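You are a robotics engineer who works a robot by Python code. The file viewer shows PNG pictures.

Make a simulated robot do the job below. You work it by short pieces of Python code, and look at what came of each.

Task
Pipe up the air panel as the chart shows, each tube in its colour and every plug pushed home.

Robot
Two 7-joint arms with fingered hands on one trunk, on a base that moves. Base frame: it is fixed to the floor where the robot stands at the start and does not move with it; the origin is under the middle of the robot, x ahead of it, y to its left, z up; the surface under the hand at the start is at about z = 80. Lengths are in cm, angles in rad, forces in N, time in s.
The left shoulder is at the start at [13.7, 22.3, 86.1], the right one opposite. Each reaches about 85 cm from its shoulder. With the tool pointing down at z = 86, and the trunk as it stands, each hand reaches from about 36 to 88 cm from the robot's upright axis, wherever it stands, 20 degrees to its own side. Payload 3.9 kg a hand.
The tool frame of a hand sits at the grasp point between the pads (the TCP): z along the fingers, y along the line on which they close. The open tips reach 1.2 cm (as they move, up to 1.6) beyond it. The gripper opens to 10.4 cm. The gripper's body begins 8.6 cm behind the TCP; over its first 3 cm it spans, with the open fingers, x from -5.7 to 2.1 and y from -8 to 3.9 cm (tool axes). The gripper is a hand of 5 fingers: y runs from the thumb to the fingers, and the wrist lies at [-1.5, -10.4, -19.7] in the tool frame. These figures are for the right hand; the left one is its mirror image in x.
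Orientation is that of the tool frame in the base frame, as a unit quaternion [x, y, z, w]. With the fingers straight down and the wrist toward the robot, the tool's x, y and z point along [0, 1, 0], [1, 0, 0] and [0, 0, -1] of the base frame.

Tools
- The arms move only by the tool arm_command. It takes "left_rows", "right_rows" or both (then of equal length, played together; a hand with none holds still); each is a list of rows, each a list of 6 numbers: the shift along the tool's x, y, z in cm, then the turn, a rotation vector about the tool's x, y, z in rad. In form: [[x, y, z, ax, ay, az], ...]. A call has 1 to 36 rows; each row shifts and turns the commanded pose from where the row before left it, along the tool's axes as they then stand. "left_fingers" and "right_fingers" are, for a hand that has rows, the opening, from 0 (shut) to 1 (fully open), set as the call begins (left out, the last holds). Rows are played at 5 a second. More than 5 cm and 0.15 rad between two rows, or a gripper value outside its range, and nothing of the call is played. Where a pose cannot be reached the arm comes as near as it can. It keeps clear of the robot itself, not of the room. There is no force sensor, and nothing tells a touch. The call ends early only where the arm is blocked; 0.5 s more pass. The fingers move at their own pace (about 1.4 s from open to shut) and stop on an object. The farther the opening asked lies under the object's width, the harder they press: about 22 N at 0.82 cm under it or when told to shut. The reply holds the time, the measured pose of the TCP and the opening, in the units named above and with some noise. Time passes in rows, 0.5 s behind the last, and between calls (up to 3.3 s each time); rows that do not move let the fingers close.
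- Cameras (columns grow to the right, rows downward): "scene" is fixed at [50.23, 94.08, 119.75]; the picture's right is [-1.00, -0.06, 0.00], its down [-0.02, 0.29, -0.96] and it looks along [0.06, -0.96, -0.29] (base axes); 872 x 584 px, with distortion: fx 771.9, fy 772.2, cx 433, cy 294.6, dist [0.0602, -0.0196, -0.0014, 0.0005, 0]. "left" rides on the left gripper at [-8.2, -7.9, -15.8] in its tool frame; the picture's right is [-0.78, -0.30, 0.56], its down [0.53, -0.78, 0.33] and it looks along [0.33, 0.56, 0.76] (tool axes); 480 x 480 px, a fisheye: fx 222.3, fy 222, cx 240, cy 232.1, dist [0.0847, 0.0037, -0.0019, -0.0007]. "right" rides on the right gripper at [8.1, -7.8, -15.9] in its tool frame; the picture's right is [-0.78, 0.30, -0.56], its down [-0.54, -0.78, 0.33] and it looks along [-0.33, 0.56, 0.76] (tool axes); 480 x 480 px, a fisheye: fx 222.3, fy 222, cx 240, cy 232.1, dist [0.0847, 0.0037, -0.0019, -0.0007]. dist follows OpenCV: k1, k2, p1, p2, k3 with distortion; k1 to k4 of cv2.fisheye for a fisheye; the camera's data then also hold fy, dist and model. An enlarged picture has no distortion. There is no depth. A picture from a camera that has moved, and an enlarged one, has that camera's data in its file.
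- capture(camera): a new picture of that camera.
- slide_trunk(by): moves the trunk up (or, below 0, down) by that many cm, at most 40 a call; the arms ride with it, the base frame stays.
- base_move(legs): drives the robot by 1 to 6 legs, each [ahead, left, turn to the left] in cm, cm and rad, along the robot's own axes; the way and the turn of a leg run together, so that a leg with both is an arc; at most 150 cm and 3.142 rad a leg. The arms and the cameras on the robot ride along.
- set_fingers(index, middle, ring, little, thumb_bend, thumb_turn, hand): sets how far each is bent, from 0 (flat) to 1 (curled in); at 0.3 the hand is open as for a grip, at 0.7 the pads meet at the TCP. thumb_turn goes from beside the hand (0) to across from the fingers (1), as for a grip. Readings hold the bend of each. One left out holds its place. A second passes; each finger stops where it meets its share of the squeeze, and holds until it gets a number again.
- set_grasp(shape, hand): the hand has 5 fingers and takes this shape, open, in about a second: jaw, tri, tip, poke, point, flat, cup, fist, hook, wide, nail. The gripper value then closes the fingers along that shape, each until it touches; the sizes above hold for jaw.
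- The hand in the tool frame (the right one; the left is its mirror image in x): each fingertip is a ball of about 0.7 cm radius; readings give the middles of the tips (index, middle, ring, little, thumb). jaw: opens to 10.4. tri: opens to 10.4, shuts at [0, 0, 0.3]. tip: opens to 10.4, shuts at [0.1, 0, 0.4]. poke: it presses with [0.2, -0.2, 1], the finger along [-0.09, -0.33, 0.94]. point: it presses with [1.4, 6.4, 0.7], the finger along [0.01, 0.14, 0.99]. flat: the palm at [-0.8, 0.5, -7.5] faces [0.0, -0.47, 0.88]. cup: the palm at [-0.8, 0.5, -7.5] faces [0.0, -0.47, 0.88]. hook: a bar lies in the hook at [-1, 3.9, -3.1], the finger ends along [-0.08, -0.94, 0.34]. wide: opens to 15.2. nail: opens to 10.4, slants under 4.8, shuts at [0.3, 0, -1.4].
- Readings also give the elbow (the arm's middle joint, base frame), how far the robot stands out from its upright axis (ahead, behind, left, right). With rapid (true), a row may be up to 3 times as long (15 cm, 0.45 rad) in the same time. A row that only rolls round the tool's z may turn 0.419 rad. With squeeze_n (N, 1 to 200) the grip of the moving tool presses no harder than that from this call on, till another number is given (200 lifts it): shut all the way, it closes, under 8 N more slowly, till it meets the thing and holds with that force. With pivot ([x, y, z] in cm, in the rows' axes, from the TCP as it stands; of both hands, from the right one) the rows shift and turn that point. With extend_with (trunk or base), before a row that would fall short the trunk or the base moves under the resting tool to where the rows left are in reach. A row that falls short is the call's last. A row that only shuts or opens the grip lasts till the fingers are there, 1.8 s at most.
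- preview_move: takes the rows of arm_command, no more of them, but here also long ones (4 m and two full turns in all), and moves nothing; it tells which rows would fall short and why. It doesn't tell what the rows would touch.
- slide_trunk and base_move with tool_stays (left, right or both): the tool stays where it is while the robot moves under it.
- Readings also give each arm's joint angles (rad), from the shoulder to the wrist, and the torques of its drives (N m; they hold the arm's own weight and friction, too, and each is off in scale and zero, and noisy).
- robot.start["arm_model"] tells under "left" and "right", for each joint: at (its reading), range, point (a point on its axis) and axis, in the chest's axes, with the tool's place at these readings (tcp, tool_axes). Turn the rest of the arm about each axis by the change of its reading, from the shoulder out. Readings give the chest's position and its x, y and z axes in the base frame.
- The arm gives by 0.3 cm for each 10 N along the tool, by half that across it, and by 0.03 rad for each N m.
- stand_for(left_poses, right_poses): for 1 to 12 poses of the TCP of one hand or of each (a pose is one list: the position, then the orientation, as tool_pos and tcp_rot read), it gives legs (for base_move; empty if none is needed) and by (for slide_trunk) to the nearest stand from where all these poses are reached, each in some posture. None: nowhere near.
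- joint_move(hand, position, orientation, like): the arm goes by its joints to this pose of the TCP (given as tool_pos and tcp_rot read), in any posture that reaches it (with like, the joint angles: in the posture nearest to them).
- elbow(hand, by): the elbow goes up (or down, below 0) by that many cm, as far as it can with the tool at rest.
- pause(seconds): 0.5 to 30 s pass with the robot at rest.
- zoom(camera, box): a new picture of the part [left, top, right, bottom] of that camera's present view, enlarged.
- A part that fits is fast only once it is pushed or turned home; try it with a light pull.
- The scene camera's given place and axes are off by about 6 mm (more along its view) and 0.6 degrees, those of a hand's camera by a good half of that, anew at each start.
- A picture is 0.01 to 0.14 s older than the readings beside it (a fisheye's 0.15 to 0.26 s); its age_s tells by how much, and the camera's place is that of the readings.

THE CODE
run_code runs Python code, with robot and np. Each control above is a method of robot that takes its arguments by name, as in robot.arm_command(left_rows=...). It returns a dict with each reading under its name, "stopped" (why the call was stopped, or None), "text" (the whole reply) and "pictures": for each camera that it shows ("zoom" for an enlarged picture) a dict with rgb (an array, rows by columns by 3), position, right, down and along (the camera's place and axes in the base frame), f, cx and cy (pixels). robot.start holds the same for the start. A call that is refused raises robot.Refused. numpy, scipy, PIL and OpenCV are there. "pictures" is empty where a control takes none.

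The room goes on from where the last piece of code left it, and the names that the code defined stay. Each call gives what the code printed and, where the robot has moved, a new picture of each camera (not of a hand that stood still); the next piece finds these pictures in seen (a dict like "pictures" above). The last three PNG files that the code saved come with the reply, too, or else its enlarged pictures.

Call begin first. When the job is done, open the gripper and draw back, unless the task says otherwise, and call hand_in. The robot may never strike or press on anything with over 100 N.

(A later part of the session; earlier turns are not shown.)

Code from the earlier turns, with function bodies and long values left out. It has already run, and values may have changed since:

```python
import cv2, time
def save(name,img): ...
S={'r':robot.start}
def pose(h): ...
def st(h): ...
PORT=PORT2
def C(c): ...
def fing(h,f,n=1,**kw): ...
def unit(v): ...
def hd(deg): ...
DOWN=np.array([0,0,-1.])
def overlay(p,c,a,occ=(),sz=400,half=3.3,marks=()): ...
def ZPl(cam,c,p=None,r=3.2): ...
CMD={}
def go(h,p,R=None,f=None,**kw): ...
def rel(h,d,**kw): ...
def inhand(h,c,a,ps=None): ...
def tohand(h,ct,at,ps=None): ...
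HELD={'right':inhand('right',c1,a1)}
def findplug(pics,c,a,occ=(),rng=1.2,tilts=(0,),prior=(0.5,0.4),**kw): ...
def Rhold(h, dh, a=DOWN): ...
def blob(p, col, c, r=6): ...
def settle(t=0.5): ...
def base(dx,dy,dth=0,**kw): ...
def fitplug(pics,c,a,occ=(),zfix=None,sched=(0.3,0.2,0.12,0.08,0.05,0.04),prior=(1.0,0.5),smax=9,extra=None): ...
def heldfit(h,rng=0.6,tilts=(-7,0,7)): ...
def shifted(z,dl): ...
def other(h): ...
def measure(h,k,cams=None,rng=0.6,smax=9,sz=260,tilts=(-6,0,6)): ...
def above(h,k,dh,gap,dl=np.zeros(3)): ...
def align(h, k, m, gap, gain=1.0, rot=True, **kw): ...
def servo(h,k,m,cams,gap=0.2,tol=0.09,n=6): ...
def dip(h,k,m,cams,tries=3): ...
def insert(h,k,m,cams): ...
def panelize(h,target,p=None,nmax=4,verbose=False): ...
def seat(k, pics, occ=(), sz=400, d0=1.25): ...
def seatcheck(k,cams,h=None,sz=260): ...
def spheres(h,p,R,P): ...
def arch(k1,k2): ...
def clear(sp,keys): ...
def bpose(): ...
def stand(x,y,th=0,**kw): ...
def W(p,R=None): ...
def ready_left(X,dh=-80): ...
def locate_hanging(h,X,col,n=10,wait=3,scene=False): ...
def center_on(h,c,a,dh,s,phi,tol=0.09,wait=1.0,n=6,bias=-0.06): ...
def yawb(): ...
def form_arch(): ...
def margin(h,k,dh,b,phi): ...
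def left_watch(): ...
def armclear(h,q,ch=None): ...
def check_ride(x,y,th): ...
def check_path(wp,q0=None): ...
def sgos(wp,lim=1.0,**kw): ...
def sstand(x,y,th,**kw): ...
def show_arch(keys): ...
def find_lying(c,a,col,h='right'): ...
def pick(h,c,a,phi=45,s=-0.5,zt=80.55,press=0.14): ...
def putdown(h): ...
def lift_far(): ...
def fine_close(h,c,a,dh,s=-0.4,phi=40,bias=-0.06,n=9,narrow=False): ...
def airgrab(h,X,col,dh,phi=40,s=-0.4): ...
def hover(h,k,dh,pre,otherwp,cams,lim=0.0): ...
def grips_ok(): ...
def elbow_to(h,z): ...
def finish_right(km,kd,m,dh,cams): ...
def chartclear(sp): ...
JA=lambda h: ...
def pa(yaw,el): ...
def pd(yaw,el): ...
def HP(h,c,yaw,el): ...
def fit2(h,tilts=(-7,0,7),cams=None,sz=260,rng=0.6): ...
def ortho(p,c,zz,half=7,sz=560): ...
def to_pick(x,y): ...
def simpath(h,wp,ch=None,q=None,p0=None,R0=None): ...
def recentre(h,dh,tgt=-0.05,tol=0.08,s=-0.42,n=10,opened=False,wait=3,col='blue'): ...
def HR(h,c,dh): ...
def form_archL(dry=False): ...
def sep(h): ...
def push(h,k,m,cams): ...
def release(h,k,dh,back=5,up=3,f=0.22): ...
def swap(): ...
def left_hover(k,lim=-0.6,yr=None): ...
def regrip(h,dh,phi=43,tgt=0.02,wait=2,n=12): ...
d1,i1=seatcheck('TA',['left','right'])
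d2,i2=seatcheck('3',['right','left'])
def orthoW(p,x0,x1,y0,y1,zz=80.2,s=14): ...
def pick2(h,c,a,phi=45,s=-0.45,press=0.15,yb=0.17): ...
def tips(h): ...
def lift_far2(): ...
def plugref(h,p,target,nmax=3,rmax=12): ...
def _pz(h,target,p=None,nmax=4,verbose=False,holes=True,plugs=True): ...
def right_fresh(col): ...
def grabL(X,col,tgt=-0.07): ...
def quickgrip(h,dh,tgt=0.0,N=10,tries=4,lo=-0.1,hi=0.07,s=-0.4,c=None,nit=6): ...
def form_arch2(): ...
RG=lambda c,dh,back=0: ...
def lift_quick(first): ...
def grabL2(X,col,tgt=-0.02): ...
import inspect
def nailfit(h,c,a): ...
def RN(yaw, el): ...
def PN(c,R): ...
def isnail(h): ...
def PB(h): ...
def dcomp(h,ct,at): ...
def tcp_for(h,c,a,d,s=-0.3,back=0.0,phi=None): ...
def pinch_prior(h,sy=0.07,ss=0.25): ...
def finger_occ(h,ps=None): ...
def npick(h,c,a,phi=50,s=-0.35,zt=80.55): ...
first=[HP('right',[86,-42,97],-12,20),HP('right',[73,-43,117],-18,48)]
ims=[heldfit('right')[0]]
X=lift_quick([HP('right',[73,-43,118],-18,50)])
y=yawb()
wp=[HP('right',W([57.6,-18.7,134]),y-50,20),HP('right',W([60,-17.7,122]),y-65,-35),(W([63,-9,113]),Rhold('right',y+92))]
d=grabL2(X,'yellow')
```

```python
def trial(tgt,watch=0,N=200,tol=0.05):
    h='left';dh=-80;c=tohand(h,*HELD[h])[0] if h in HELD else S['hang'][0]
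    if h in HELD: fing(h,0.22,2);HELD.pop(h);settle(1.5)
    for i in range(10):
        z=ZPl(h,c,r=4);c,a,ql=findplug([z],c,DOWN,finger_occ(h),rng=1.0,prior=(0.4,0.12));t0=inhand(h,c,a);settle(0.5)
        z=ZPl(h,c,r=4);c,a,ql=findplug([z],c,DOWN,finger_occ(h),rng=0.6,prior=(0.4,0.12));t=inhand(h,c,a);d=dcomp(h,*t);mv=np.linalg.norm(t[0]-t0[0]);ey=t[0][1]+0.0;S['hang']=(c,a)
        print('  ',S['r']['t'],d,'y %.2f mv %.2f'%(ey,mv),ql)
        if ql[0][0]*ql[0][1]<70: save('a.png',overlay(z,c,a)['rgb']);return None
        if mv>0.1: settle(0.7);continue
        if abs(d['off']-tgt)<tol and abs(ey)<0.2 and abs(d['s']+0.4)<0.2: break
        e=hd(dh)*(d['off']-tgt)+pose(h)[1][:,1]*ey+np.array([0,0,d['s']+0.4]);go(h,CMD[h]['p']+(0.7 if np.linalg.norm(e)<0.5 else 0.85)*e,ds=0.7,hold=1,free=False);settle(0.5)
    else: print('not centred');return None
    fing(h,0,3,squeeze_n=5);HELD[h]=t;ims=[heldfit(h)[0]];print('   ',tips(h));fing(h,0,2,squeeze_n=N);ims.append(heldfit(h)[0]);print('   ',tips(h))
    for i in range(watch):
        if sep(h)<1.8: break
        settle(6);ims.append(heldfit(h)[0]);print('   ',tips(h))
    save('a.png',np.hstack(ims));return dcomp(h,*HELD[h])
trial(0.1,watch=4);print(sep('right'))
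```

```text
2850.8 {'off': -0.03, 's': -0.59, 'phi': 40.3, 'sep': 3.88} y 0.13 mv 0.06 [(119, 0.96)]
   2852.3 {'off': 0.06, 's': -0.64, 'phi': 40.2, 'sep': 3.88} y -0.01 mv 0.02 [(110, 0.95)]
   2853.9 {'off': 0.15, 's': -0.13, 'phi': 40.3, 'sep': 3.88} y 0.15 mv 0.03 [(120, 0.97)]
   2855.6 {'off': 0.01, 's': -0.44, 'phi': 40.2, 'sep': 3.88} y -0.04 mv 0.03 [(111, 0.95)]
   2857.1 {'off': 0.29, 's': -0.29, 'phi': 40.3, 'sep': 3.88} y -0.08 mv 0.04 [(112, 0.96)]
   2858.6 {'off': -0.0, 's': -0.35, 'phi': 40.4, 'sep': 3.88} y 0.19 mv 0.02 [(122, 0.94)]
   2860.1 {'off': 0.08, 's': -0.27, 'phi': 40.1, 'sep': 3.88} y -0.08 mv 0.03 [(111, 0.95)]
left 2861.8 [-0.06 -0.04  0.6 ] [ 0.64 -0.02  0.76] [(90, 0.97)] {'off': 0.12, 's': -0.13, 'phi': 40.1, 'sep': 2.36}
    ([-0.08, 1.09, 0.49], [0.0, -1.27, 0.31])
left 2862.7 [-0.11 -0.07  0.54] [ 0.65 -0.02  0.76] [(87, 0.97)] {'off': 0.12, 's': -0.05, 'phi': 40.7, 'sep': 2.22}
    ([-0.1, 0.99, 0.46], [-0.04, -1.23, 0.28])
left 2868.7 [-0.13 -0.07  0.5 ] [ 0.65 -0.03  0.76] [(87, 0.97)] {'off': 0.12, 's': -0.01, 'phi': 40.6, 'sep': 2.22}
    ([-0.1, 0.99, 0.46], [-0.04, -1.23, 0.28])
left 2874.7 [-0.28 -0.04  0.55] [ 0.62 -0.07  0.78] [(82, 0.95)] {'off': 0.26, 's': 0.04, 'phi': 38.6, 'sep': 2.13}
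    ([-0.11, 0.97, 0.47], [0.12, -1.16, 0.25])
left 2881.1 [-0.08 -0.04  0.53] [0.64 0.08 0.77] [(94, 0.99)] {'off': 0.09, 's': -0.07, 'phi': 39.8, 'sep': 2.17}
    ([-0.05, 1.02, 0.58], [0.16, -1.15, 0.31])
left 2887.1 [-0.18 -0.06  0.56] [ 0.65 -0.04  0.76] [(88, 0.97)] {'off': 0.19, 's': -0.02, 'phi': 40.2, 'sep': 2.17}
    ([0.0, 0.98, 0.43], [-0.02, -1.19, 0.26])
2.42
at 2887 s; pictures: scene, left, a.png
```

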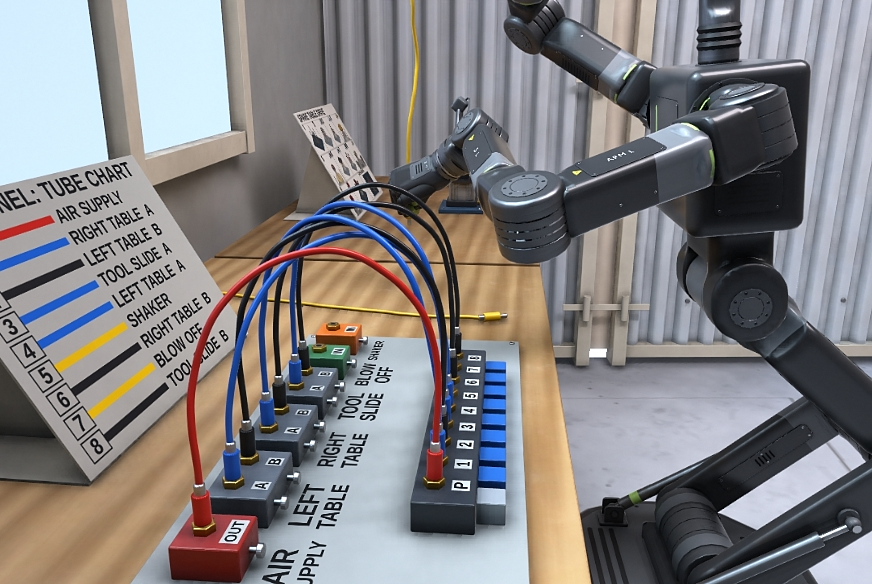

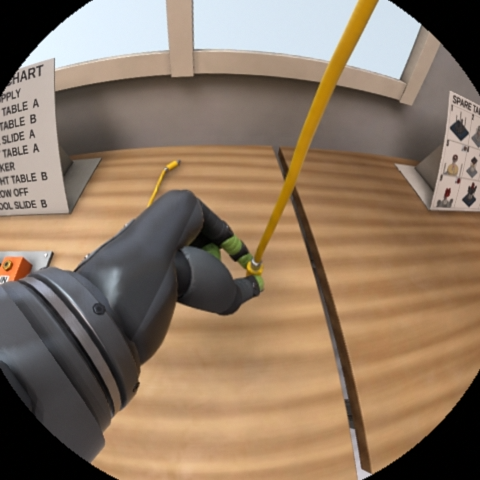

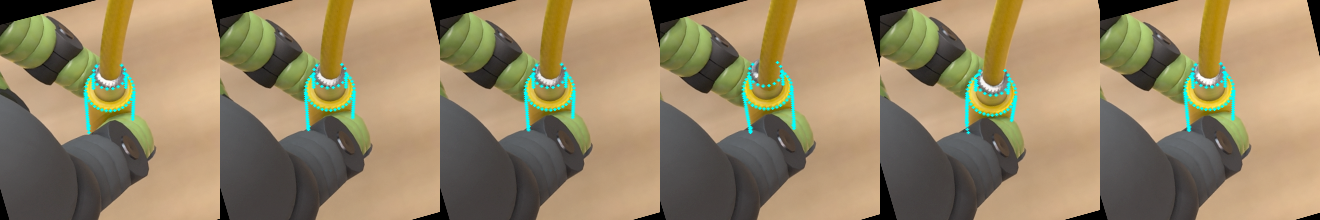

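```python
def good_left(tgt=0.08,n=4):
    for i in range(n):
        d=trial(tgt,tol=0.06)
        if d and -0.04<=d['off']<=0.17 and d['s']<-0.15 and d['sep']>2.12: return d
    raise RuntimeError('no good grip')
assert sep('right')>2
d=good_left();print('GRIP',S['r']['t'],d)
form_arch2();print(S['r']['t'],sep('left'),sep('right'));assert min(sep('left'),sep('right'))>1.9
i1=heldfit('left')[0];i2=heldfit('right')[0];save('b.png',np.hstack([i1,i2]))
sstand(10,-28,0.5);assert min(sep('left'),sep('right'))>1.9
m=left_hover('7')
```

```text
2891.3 {'off': -0.0, 's': -0.35, 'phi': 40.4, 'sep': 3.88} y 0.31 mv 0.20 [(125, 0.94)]
   2892.6 {'off': 0.0, 's': -0.39, 'phi': 40.3, 'sep': 3.88} y 0.33 mv 0.01 [(125, 0.94)]
   2894.0 {'off': -0.04, 's': -0.54, 'phi': 40.4, 'sep': 3.88} y 0.19 mv 0.01 [(119, 0.95)]
   2895.5 {'off': -0.01, 's': -0.33, 'phi': 40.3, 'sep': 3.88} y -0.01 mv 0.04 [(112, 0.96)]
   2897.4 {'off': 0.15, 's': -0.21, 'phi': 40.8, 'sep': 3.88} y 0.25 mv 0.32 [(55, 0.75)]
   2899.5 {'off': 0.87, 's': -0.24, 'phi': 40.9, 'sep': 3.88} y 0.40 mv 0.64 [(68, 0.84)]
   2900.3 {'off': 0.53, 's': -0.33, 'phi': 39.8, 'sep': 3.88} y -0.44 mv 0.08 [(102, 0.96)]
   2901.9 {'off': 0.25, 's': -0.45, 'phi': 40.2, 'sep': 3.88} y -0.26 mv 0.01 [(104, 0.95)]
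   2903.7 {'off': 0.32, 's': -0.36, 'phi': 40.2, 'sep': 3.88} y 0.14 mv 0.04 [(115, 0.94)]
   2905.3 {'off': -0.11, 's': -0.48, 'phi': 40.3, 'sep': 3.88} y 0.08 mv 0.06 [(117, 0.95)]
   2906.8 {'off': 0.18, 's': -0.45, 'phi': 40.3, 'sep': 3.88} y -0.14 mv 0.03 [(106, 0.96)]
   2908.6 {'off': 0.11, 's': -0.43, 'phi': 40.2, 'sep': 3.88} y -0.12 mv 0.02 [(108, 0.96)]
left 2910.3 [ 0.11 -0.18  1.  ] [0.62 0.   0.79] [(85, 0.91)] {'off': 0.23, 's': -0.55, 'phi': 38.2, 'sep': 2.35}
    ([-0.1, 1.0, 0.45], [-0.05, -1.35, 0.28])
left 2911.2 [ 0.11 -0.19  0.98] [0.63 0.   0.78] [(84, 0.94)] {'off': 0.23, 's': -0.53, 'phi': 38.7, 'sep': 2.19}
    ([-0.1, 0.88, 0.36], [-0.03, -1.31, 0.34])
   2914.9 {'off': -0.44, 's': -0.45, 'phi': 40.9, 'sep': 3.79} y 0.52 mv 0.04 [(125, 0.98)]
   2917.6 {'off': 0.41, 's': -0.35, 'phi': 40.4, 'sep': 3.79} y 0.30 mv 0.32 [(118, 0.96)]
   2918.9 {'off': 0.49, 's': -0.34, 'phi': 40.4, 'sep': 3.79} y 0.30 mv 0.01 [(120, 0.94)]
   2920.7 {'off': 0.27, 's': -0.38, 'phi': 40.4, 'sep': 3.79} y 0.00 mv 0.03 [(108, 0.96)]
   2922.8 {'off': 0.0, 's': -0.68, 'phi': 40.2, 'sep': 3.79} y -0.17 mv 0.07 [(99, 0.98)]
   2924.4 {'off': 0.25, 's': -0.35, 'phi': 40.3, 'sep': 3.79} y 0.06 mv 0.03 [(112, 0.97)]
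   2925.8 {'off': 0.06, 's': -0.43, 'phi': 40.3, 'sep': 3.79} y -0.27 mv 0.05 [(100, 0.97)]
   2927.4 {'off': -0.15, 's': -0.33, 'phi': 40.4, 'sep': 3.79} y -0.07 mv 0.03 [(109, 0.97)]
   2928.8 {'off': 0.22, 's': -0.33, 'phi': 40.2, 'sep': 3.79} y -0.01 mv 0.01 [(111, 0.95)]
   2930.9 {'off': -0.12, 's': -0.53, 'phi': 40.3, 'sep': 3.79} y 0.24 mv 0.37 [(122, 0.97)]
not centred
Traceback (most recent call last):
  File "code269", line 8, in <module>
    d=good_left();print('GRIP',S['r']['t'],d)
  File "code269", line 6, in good_left
    raise RuntimeError('no good grip')
RuntimeError: no good grip
at 2932 s; pictures: scene, left, a.png
```

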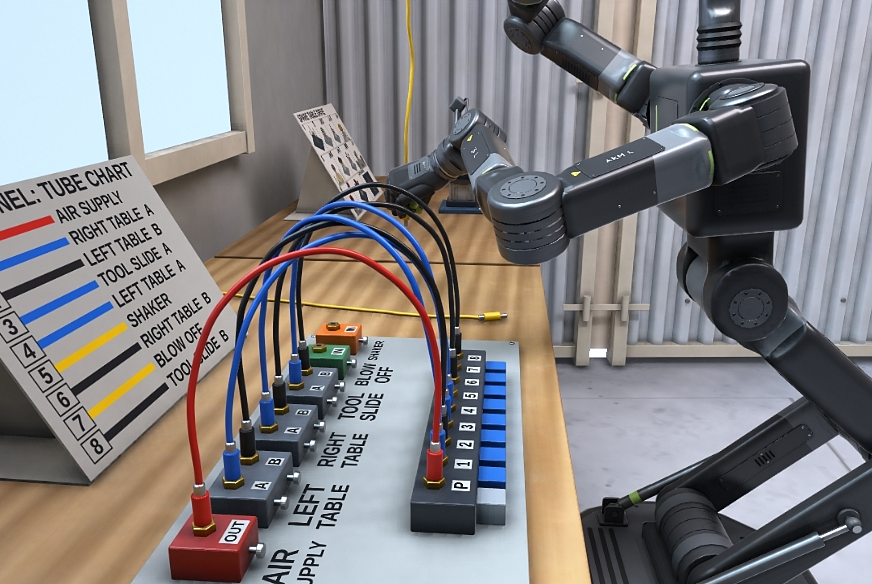

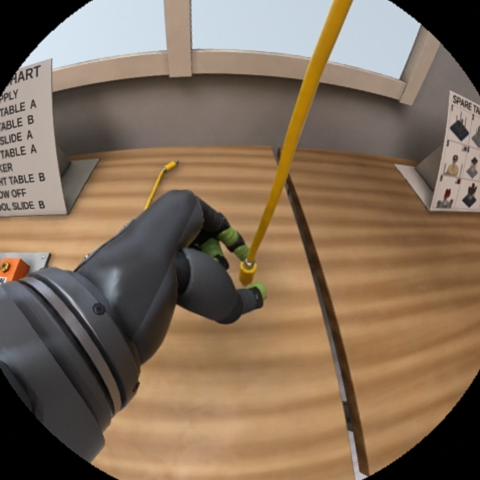

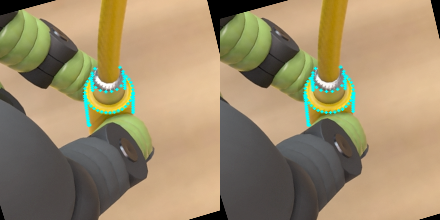

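```python
def trial(tgt,tol=0.08,nit=16,s=-0.45):
    h='left';dh=-80;c=tohand(h,*HELD[h])[0] if h in HELD else S['hang'][0]
    if h in HELD: fing(h,0.22,2);HELD.pop(h);settle(2.5)
    for i in range(nit):
        z=ZPl(h,c,r=4);c0,a,q0=findplug([z],c,DOWN,finger_occ(h),rng=1.2,prior=(0.4,0.12));t0=inhand(h,c0,a);settle(0.6)
        z=ZPl(h,c,r=4);c1,a,ql=findplug([z],c0 if q0[0][0]*q0[0][1]>80 else c,DOWN,finger_occ(h),rng=0.8,prior=(0.4,0.12));t=inhand(h,c1,a);d=dcomp(h,*t);mv=np.linalg.norm(t[0]-t0[0]);ey=t[0][1]
        print('  ',S['r']['t'],d,'y %.2f mv %.2f'%(ey,mv),ql)
        if ql[0][0]*ql[0][1]<85: settle(1.5);continue
        c=c1;S['hang']=(c,a)
        if mv>0.1: settle(1.0);continue
        if abs(d['off']-tgt)<tol and abs(ey)<0.25 and abs(d['s']-s)<0.22: break
        e=hd(dh)*(d['off']-tgt)+pose(h)[1][:,1]*ey+np.array([0,0,d['s']-s]);go(h,CMD[h]['p']+(0.5 if np.linalg.norm(e)<0.5 else 0.75)*e,ds=0.7,hold=1,free=False);settle(0.8)
    else: print('not centred');save('a.png',overlay(z,c1,a)['rgb']);return None
    fing(h,0,3,squeeze_n=5);HELD[h]=t;ims=[heldfit(h)[0]];d=dcomp(h,*HELD[h])
    if not -0.02<=d['off']<=0.19: return d
    fing(h,0,2,squeeze_n=200);ims.append(heldfit(h)[0]);print('   ',tips(h));save('a.png',np.hstack(ims));d=dcomp(h,*HELD[h]);d['ok']=True;return d
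def good_left(tgt=0.07,n=6):
    for i in range(n):
        assert sep('right')>2
        d=trial(tgt)
        if d and d.get('ok') and -0.04<=d['off']<=0.2 and d['s']<-0.15 and d['sep']>2.12: return d
    raise RuntimeError('no good grip')
d=good_left();print('GRIP',S['r']['t'],d)
form_arch2();print(S['r']['t'],sep('left'),sep('right'));assert min(sep('left'),sep('right'))>1.9
i1=heldfit('left')[0];i2=heldfit('right')[0];save('b.png',np.hstack([i1,i2]))
sstand(10,-28,0.5);assert min(sep('left'),sep('right'))>1.9
m=left_hover('7')
```

```text
2932.2 {'off': -0.27, 's': -0.54, 'phi': 40.4, 'sep': 3.79} y 0.33 mv 0.01 [(125, 0.98)]
   2934.0 {'off': -0.09, 's': -0.62, 'phi': 40.3, 'sep': 3.79} y 0.19 mv 0.01 [(116, 0.97)]
   2936.5 {'off': 0.32, 's': -0.33, 'phi': 40.4, 'sep': 3.79} y -0.27 mv 0.35 [(103, 0.96)]
   2938.1 {'off': 0.14, 's': -0.39, 'phi': 40.5, 'sep': 3.79} y -0.08 mv 0.02 [(108, 0.95)]
left 2940.0 [-0.02 -0.12  0.82] [0.64 0.02 0.77] [(91, 0.97)] {'off': 0.23, 's': -0.33, 'phi': 39.8, 'sep': 2.42}
   2944.8 {'off': -0.03, 's': -0.43, 'phi': 40.4, 'sep': 3.84} y 0.19 mv 0.02 [(125, 0.96)]
   2946.8 {'off': 0.01, 's': -0.35, 'phi': 40.4, 'sep': 3.84} y 0.01 mv 0.02 [(114, 0.97)]
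left 2948.5 [0.07 0.05 0.68] [ 0.64 -0.    0.77] [(87, 0.95)] {'off': 0.07, 's': -0.28, 'phi': 40.0, 'sep': 2.37}
left 2949.2 [0.01 0.07 0.65] [0.64 0.02 0.77] [(86, 0.97)] {'off': 0.1, 's': -0.23, 'phi': 39.5, 'sep': 2.08}
    ([-0.1, 1.07, 0.44], [0.04, -1.01, 0.26])
   2954.1 {'off': 0.12, 's': -0.32, 'phi': 40.4, 'sep': 3.79} y -0.11 mv 0.01 [(108, 0.95)]
left 2956.2 [-0.06 -0.14  0.82] [0.63 0.04 0.77] [(92, 0.98)] {'off': 0.26, 's': -0.3, 'phi': 39.3, 'sep': 2.38}
   2961.0 {'off': 0.2, 's': -0.27, 'phi': 40.4, 'sep': 3.67} y -0.12 mv 0.01 [(108, 0.97)]
   2963.1 {'off': 0.3, 's': -0.34, 'phi': 40.2, 'sep': 3.67} y 0.10 mv 0.01 [(113, 0.97)]
   2965.2 {'off': 0.12, 's': -0.51, 'phi': 40.2, 'sep': 3.67} y 0.13 mv 0.01 [(112, 0.96)]
left 2966.9 [0.08 0.01 0.73] [ 0.65 -0.06  0.76] [(88, 0.98)] {'off': 0.11, 's': -0.31, 'phi': 40.8, 'sep': 2.41}
left 2967.8 [0.01 0.08 0.73] [ 0.64 -0.03  0.76] [(86, 0.97)] {'off': 0.16, 's': -0.27, 'phi': 40.1, 'sep': 2.18}
    ([-0.17, 1.14, 0.37], [-0.02, -1.04, 0.29])
GRIP 2967.8 {'off': 0.16, 's': -0.27, 'phi': 40.1, 'sep': 2.18, 'ok': True}
2977.5 2.2199999999999998 2.38
left 2977.5 [-0.07 -0.01  1.04] [0.6  0.03 0.8 ] [(88, 0.92)] {'off': 0.39, 's': -0.49, 'phi': 36.6, 'sep': 2.22}
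right 2977.5 [ 0.37 -0.06 -1.03] [-0.96  0.01  0.28] [(113, 0.98)] {'off': 0.41, 's': -0.04, 'phi': 73.9, 'sep': 2.38}
ride clear (7.6, 'ix', '8', 'left', np.float64(0.92))
base [9.96, -28.14, 0.511] []
clear (0.6, 'ix', '6', 'left', (np.float64(51.0), np.float64(8.0), np.float64(89.0)))
left [51.39  8.25 89.27] z [ 0.598 -0.059 -0.799] y [ 0.055  0.998 -0.032] w 0.67 q [1.34, 0.614, -1.398, 2.058, 0.459, -1.756, 2.517]
right [70.02 -5.76 99.91] z [-0.407  0.87  -0.278] y [ 0.906  0.422 -0.006] w 0.85 q [0.867, 0.487, -0.394, 1.532, 1.326, -0.86, 0.867]
Traceback (most recent call last):
  File "code79", line 22, in measure
    dl,n,p=panelize(cam,PORT[k],verbose=True);pics.append(shifted(ZPl(cam,c,p),dl))
           ~~~~~~~~^^^^^^^^^^^^^^^^^^^^^^^^^^
  File "code85", line 27, in panelize
    def panelize(h,target,p=None,nmax=4,verbose=False): return _pz(h,target,p,nmax,False)
                                                               ~~~^^^^^^^^^^^^^^^^^^^^^^^
  File "code213", line 6, in plugref
    c,a,ql=findplug([z],c0,DOWN,occ,rng=0.4,prior=(0.3,0.05),smax=1.35)
           ~~~~~~~~^^^^^^^^^^^^^^^^^^^^^^^^^^^^^^^^^^^^^^^^^^^^^^^^^^^^
  File "code39", line 22, in findplug
    c1,a1,ql=fitplug(pics[:1],cc,aa,occ,sched=(0.15,0.1,0.07,0.05,0.04),prior=prior,**kw);sc=ql[0][0]*ql[0][1]
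                                                                                             ~~^^^
IndexError: list index out of range
at 2986 s; pictures: scene, right, left, a.png, b.png
```

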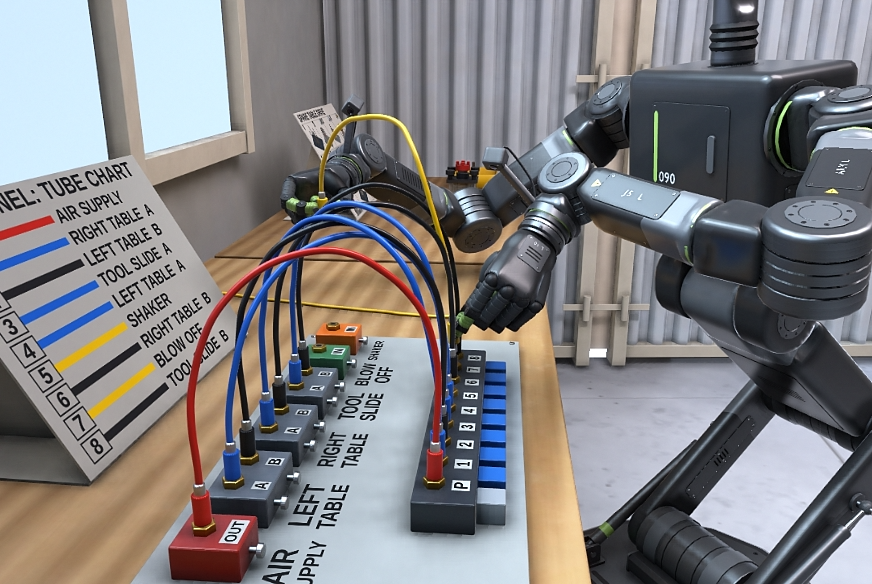

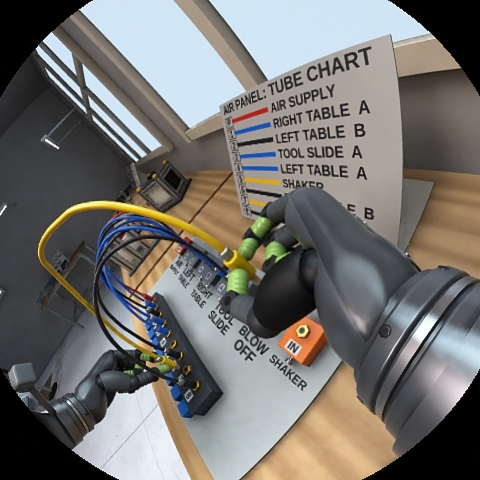

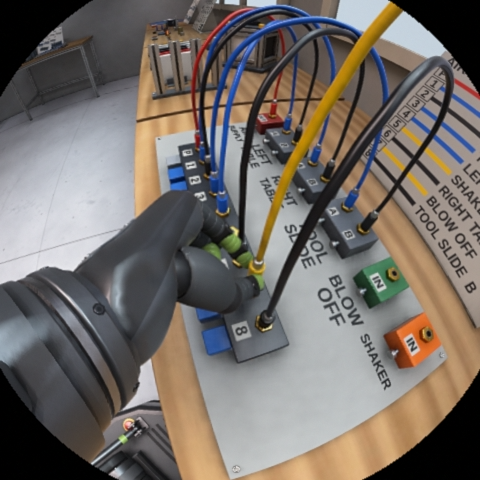

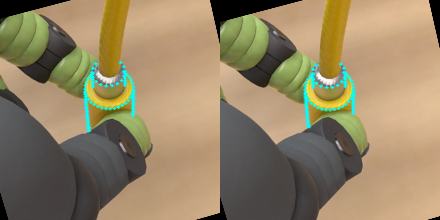

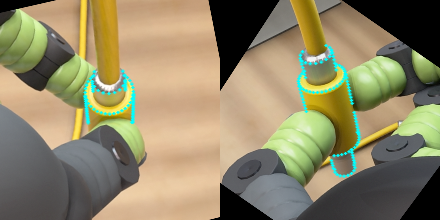

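```python
_fp0=findplug
def findplug(pics,c,a,*ar,**kw):
    try: return _fp0(pics,c,a,*ar,**kw)
    except IndexError: return np.array(c,float),unit(a),[(0,0)]*len(pics)
cams=['right','left']
assert sep('left')>1.9
m=measure('left','7',cams,rng=0.8,sz=300);save('b.png',m['im'])
align('left','7',m,0.3);m=measure('left','7',cams,rng=0.5)
m,ok=dip('left','7',m,cams);print(ok,sep('left'));save('a.png',m['im'])
d=dcomp('left',*HELD['left'])
if ok:
    if d['off']<0.36: m,ok=push('left','7',m,cams);save('a.png',m['im']);print('HOME' if ok else 'NOT home')
    else: rel('left',[0,0,-(0.85-(PORT['7'][2]-m['tip'][2]))],ds=0.2,hold=1,free=False);print('left at 0.85')
```

```text
2986.2 tip-port [-0.1  -0.08  1.49] axis [-0.062 -0.052 -0.997] [(123, 0.98), (85, 0.94)] {'off': 0.36, 's': -0.41, 'phi': 40.3, 'sep': 2.24}
  reached within [ 0.09 -0.15  0.01]
2988.2 tip-port [ 0.08 -0.08  0.29] axis [-0.003  0.003 -1.   ] [(125, 0.98), (89, 0.97)] {'off': 0.46, 's': -0.37, 'phi': 40.2, 'sep': 2.24}
2989.4 tip-port [0.07 0.07 0.17] axis [-0.004  0.003 -1.   ] [(123, 0.98), (85, 0.95)] {'off': 0.3, 's': -0.49, 'phi': 40.2, 'sep': 2.24}
2990.6 tip-port [-0.03 -0.02  0.25] axis [-0.004  0.003 -1.   ] [(121, 0.98), (83, 0.94)] {'off': 0.32, 's': -0.38, 'phi': 40.2, 'sep': 2.24}
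views disagree [0.274, 0.274]
2993.2 tip-port [-0.2  -0.14 -0.37] axis [-0.025  0.087 -0.996] [(72, 0.89), (41, 0.8)] {'off': 0.24, 's': -0.23, 'phi': 41.7, 'sep': 0.68}
not in
views disagree [0.175, 0.175]
2995.1 tip-port [ 0.37  0.32 -0.33] axis [ 0.077  0.146 -0.986] [(86, 0.87), (25, 0.76)] {'off': 0.52, 's': -0.95, 'phi': 36.0, 'sep': 0.68}
views disagree [0.302, 0.302]
2996.7 tip-port [ 0.14  0.09 -0.44] axis [ 0.076  0.134 -0.988] [(75, 0.89), (31, 0.65)] {'off': 0.39, 's': -1.55, 'phi': 36.0, 'sep': 0.68}
views disagree [0.302, 0.302]
2998.5 tip-port [-0.    0.07 -0.33] axis [ 0.045  0.15  -0.988] [(79, 0.84), (31, 0.74)] {'off': 0.54, 's': -1.93, 'phi': 37.8, 'sep': 0.68}
views disagree [0.253, 0.253]
2999.8 tip-port [ 0.25  0.31 -1.05] axis [ 0.076  0.15  -0.986] [(86, 0.76), (32, 0.69)] {'off': 0.54, 's': -2.78, 'phi': 36.1, 'sep': 0.68}
Traceback (most recent call last):
  File "code271", line 10, in <module>
    m,ok=dip('left','7',m,cams);print(ok,sep('left'));save('a.png',m['im'])
         ~~~^^^^^^^^^^^^^^^^^^^
  File "code85", line 4, in dip
    m,ok=servo(h,k,m,cams)
         ~~~~~^^^^^^^^^^^^
  File "code81", line 4, in servo
    e=PORT[k]+[0,0,gap]-m['tip'];assert np.linalg.norm(e)<1.0,e
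                                        ^^^^^^^^^^^^^^^^^^^^^
AssertionError: [-0.247 -0.306  1.249]
at 3000 s; pictures: scene, left, b.png
```

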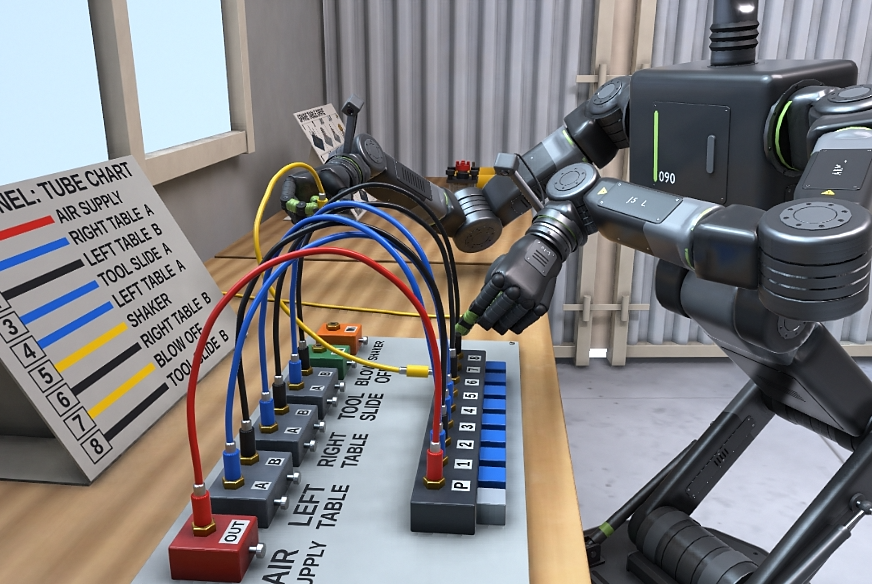

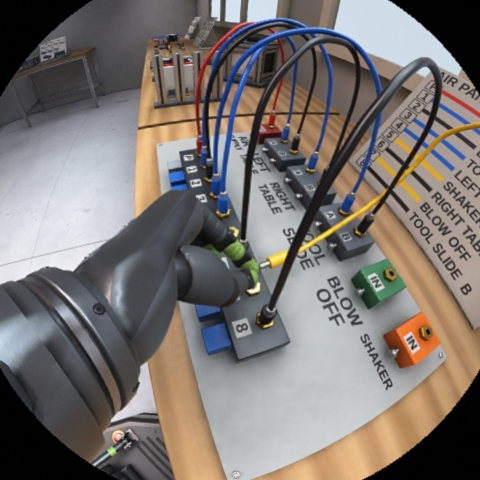

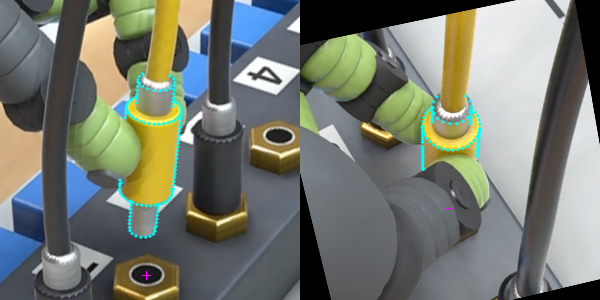

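```python
HELD.pop('left',None)
rel('left',-hd(-3)*1.5+[0,0,0.5],ds=0.6,free=False);rel('left',-hd(-3)*6+[0,0,5],ds=1.5);fing('left',0.2,1)
go('left',CMD['left']['p']+[-2,0,6],ds=2,hold=1);settle()
i2=heldfit('right')[0];save('b.png',i2)
z=robot.zoom(camera='scene',box=[230,140,480,400])['pictures']['zoom'];save('a.png',z['rgb'])
y=yawb();print(y)
wp=[HP('right',W([60,-14,112]),y-80,-65),HP('right',W([60,-17.7,122]),y-65,-25),HP('right',W([57.6,-18.7,134]),y-50,30),HP('right',W([54,-14,140]),y-30,80)]
for o in simpath('right',wp)[::4]: print(o)
```

```text
right 3005.4 [ 0.23 -0.27 -1.06] [-1.   -0.04  0.09] [(106, 0.96)] {'off': 0.37, 's': -0.11, 'phi': 84.8, 'sep': 2.26}
29.278143331185067
([70.0, -7.0, 102.0], [0.93, 0.51, -0.4, 1.51, 1.38, -0.94, 0.82], 0.0, [51.0, -48.0, 93.0])
([69.0, -10.0, 111.0], [1.24, 0.56, -0.43, 1.39, 1.55, -1.28, 0.68], 0.0, [55.0, -47.0, 101.0])
([70.0, -12.0, 117.0], [1.6, 0.51, -0.59, 1.14, 1.49, -1.56, 0.41], 0.0, [57.0, -45.0, 110.0])
([71.0, -14.0, 122.0], [1.9, 0.42, -0.77, 0.91, 1.39, -1.73, 0.09], 0.0, [56.0, -42.0, 119.0])
([71.0, -15.0, 128.0], [2.08, 0.38, -0.92, 0.94, 1.27, -1.75, -0.14], 0.0, [54.0, -41.0, 124.0])
([70.0, -16.0, 133.0], [2.21, 0.37, -1.05, 1.04, 1.16, -1.73, -0.37], 0.0, [52.0, -42.0, 128.0])
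([68.0, -15.0, 137.0], [2.22, 0.46, -1.11, 1.41, 1.04, -1.59, -0.44], 0.0, [52.0, -45.0, 127.0])
([65.0, -14.0, 140.0], [2.21, 0.55, -1.15, 1.69, 0.87, -1.4, -0.58], 0.0, [53.0, -48.0, 126.0])
at 3006 s; pictures: scene, left, b.png, a.png
```

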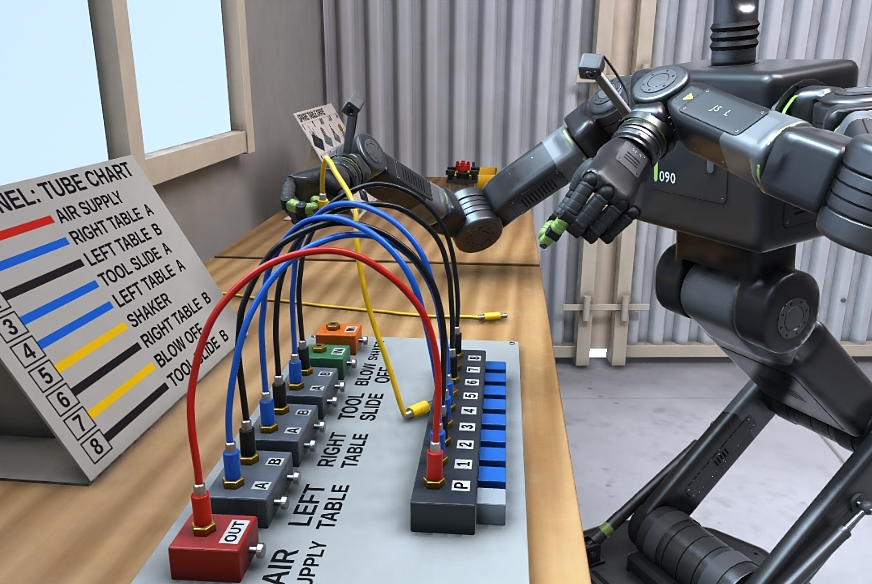

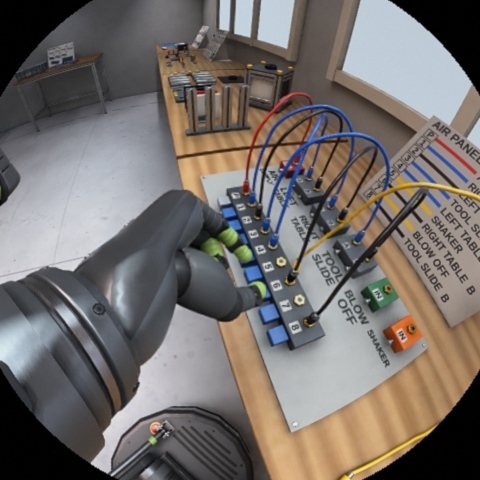

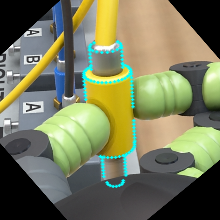

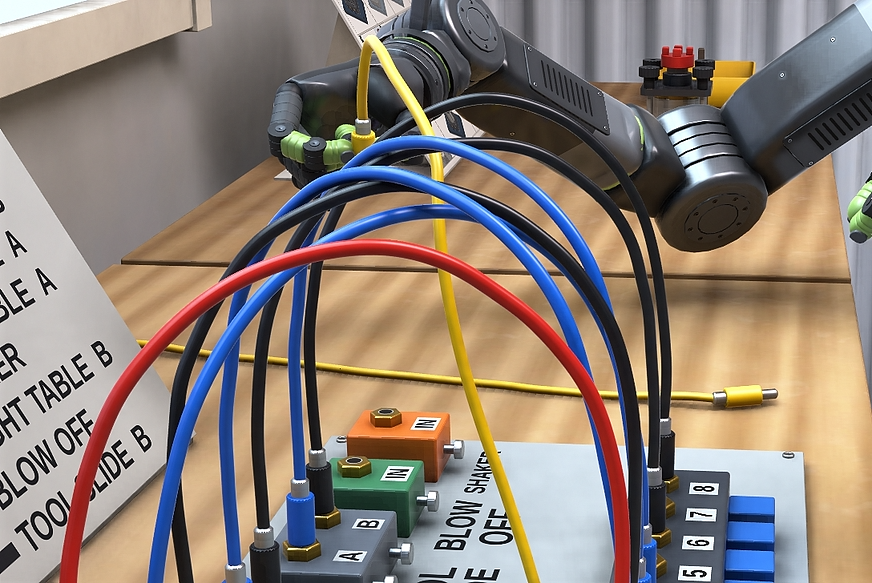

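```python
st('left');st('right');print(bpose())
wpD=[HP('right',[69,-4,110],-55,-60),HP('right',[66,0,120],-35,-15),HP('right',[63,5,128],-10,35),HP('right',[60,8,134],10,75),HP('right',[58,8.2,140],15,95),HP('right',[52.3,8,139],20,125)]
for o in simpath('right',wpD)[::3]+simpath('right',wpD)[-1:]: print(o)
print(check_path({'right':wpD}))
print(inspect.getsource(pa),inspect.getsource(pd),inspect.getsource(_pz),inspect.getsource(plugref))
```

```text
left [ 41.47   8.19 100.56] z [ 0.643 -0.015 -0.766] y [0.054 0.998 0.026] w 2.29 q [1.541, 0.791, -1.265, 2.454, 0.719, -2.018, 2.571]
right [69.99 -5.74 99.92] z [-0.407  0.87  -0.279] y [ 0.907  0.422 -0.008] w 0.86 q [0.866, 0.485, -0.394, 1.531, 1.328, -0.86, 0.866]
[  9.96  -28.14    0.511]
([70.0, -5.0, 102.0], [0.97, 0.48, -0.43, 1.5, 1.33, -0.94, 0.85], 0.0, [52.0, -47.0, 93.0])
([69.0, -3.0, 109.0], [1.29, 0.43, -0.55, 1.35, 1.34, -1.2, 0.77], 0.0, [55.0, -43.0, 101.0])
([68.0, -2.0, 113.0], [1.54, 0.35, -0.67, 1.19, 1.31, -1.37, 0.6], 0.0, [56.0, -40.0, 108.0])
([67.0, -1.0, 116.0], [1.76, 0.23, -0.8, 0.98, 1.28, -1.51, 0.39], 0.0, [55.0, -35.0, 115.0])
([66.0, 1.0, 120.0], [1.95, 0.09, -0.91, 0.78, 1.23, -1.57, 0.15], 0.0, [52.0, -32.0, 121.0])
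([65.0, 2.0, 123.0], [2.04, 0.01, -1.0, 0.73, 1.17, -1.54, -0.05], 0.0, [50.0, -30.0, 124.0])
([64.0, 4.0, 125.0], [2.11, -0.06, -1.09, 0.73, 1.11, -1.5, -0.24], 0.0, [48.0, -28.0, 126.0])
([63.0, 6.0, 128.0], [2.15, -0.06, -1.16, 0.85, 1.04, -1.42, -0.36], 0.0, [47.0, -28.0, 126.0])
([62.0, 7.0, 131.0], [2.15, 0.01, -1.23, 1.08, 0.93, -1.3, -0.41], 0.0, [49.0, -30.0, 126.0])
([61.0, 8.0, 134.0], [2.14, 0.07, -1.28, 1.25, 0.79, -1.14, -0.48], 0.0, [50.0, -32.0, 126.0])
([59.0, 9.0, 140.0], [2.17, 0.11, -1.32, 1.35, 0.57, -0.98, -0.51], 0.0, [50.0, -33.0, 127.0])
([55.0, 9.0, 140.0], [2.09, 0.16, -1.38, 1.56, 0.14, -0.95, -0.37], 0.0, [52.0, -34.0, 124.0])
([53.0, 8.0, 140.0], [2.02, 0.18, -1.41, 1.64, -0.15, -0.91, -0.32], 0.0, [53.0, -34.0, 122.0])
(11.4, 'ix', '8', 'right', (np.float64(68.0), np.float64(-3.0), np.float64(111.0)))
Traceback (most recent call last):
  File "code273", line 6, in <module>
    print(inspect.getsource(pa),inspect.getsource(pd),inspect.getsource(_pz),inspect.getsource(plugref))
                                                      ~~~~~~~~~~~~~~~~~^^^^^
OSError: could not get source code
at 3006 s; pictures: none, as the robot has not moved
```

```python
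sgos({'right':wpD[:3]},ds=1.2,da=0.08,hold=1);settle(0.5)
p1=C('left');p2=C('scene')
sgos({'right':wpD[3:4]},ds=0.8,da=0.08,hold=1);settle(1);print(sep('right'))
save('a.png',np.hstack([p1['rgb'],p2['rgb'][:480,200:680]]))
```

```text
clear (11.4, 'ix', '8', 'right', (np.float64(68.0), np.float64(-3.0), np.float64(111.0)))
clear (21.5, 'ix', '8', 'right', (np.float64(63.0), np.float64(6.0), np.float64(129.0)))
2.2600000000000002
at 3018 s; pictures: scene, right, a.png
```

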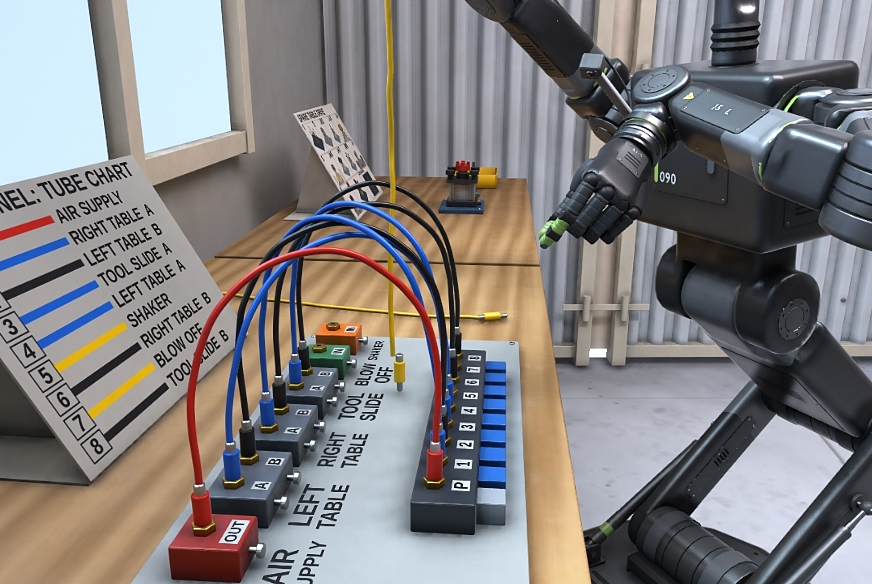

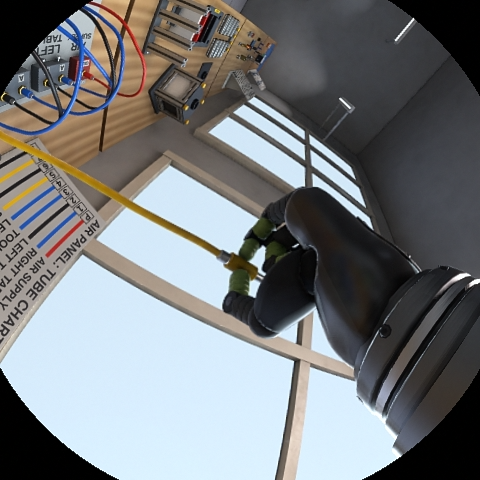

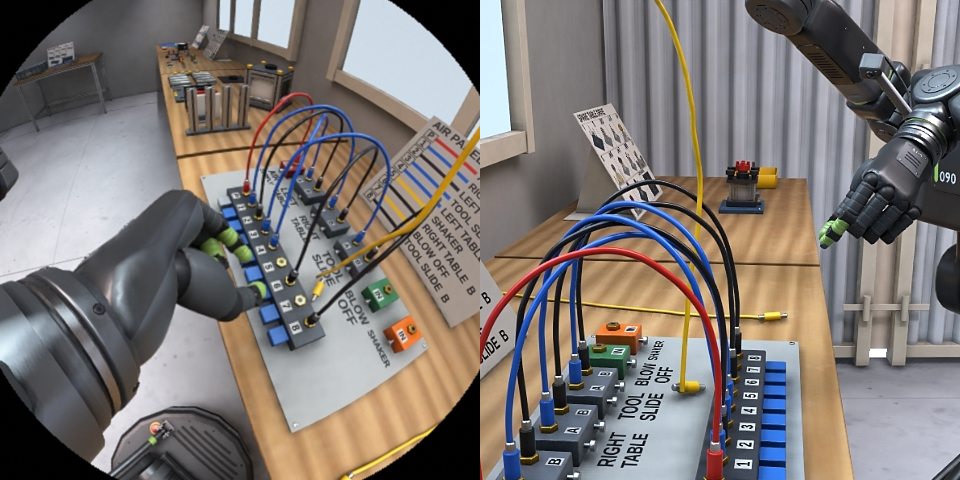

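```python
wpD2=[HP('right',[58,8.2,141],15,95),HP('right',[52.5,8,141],20,120)]
sgos({'right':wpD2},ds=0.7,da=0.06,hold=1);settle(5)
i2=heldfit('right',tilts=(-14,-7,0,7))[0];save('b.png',i2)
z=ZPl('left',PORT['7']+[0,0,4],r=6);z2=ZPl('scene',PORT['7']+[0,0,4],r=6);save('a.png',np.hstack([z['rgb'],cv2.resize(z2['rgb'],(z2['rgb'].shape[1]*z['rgb'].shape[0]//z2['rgb'].shape[0],z['rgb'].shape[0]))]))
```

```text
clear (21.5, 'cam', '8', 'right', (np.float64(53.0), np.float64(9.0), np.float64(142.0)))
right 3029.1 [ 0.32 -0.2  -1.13] [-1.    0.06  0.08] [(116, 0.92)] {'off': 0.31, 's': 0.0, 'phi': 85.4, 'sep': 2.19}
at 3029 s; pictures: scene, right, b.png, a.png
```

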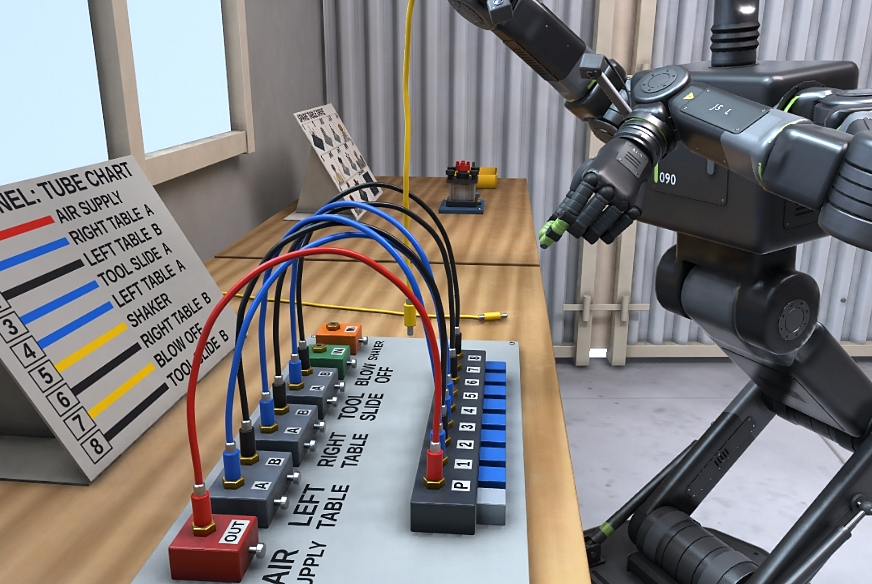

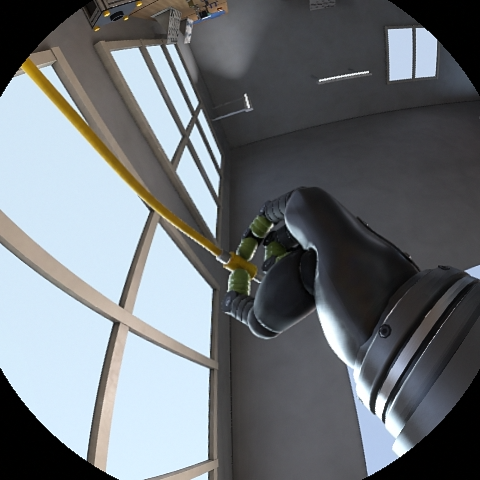

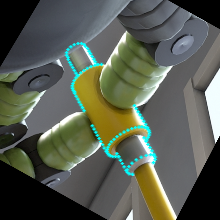

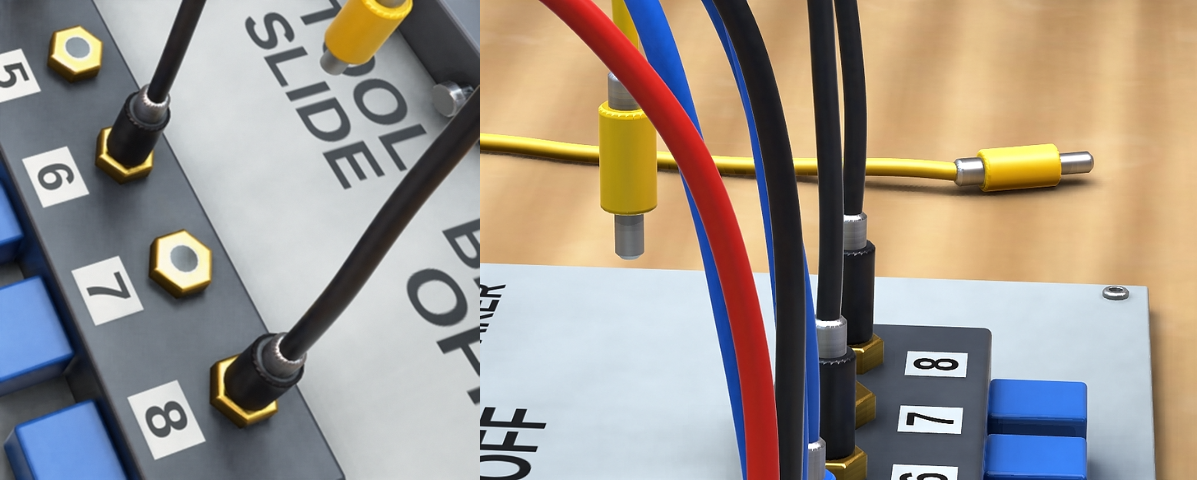

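```python
def lowplug(c,k,scene=False,rng=1.0,zfix=None):
    dl,n,p=panelize('left',PORT[k]);pics=[shifted(ZPl('left',c,p,r=4),dl)]
    if scene: pics.append(ZPl('scene',c,r=4))
    occ=[(o+dl,r) for o,r in finger_occ('left')]
    c1,a1,ql=findplug(pics,c,DOWN,occ,rng=rng,prior=(0.6,0.1),**({} if zfix is None else dict(extra=lambda c,a:[(c[2]-zfix)/0.05])))
    print(S['r']['t'],'tip-port',(c1+2.6*a1-PORT[k]).round(2),a1.round(3),ql,'dl',dl.round(2),n)
    return c1,a1,ql,np.hstack([overlay(q,c1,a1,occ,sz=300,half=4.5,marks=[PORT[k]])['rgb'] for q in pics])
pl=C('left');ps=C('scene');b=blob(ZPl('left',[57,9,91],r=5),'yellow',np.array([57,9,91.]));print(b)
c,a,ql,im=lowplug(b,'7',scene=True,rng=1.5);cB=tohand('right',*HELD['right'])[0];print(c,cB,cB-c)
sgos({'right':[HP('right',[52.3,8,140],20,92)]},ds=0.5,da=0.04,hold=1);settle(6)
b=blob(ZPl('left',[52.5,8,89.7],r=5),'yellow',np.array([52.5,8,89.7]));c,a,ql,im2=lowplug(b,'7',rng=1.5);cB=tohand('right',*HELD['right'])[0];print(c,cB,cB-c)
save('a.png',np.hstack([im,im2]))
```

```text
[56.716 10.713 91.393]
3029.1 tip-port [5.04 2.58 4.47] [-0.011  0.001 -1.   ] [(135, 0.97), (121, 0.93)] dl [ 0.09 -0.25  0.14] 6
[57.163 10.635 91.544] [ 52.443   8.068 140.926] [-4.72  -2.567 49.382]
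clear (23.0, 'cam', '8', 'right', (np.float64(53.0), np.float64(9.0), np.float64(141.0)))
3038.0 tip-port [0.67 1.49 2.71] [-0.01   0.005 -1.   ] [(129, 0.98)] dl [ 0.07 -0.24  0.15] 7
[52.787  9.544 89.777] [ 52.376   7.916 139.921] [-0.411 -1.628 50.144]
at 3038 s; pictures: scene, right, a.png
```

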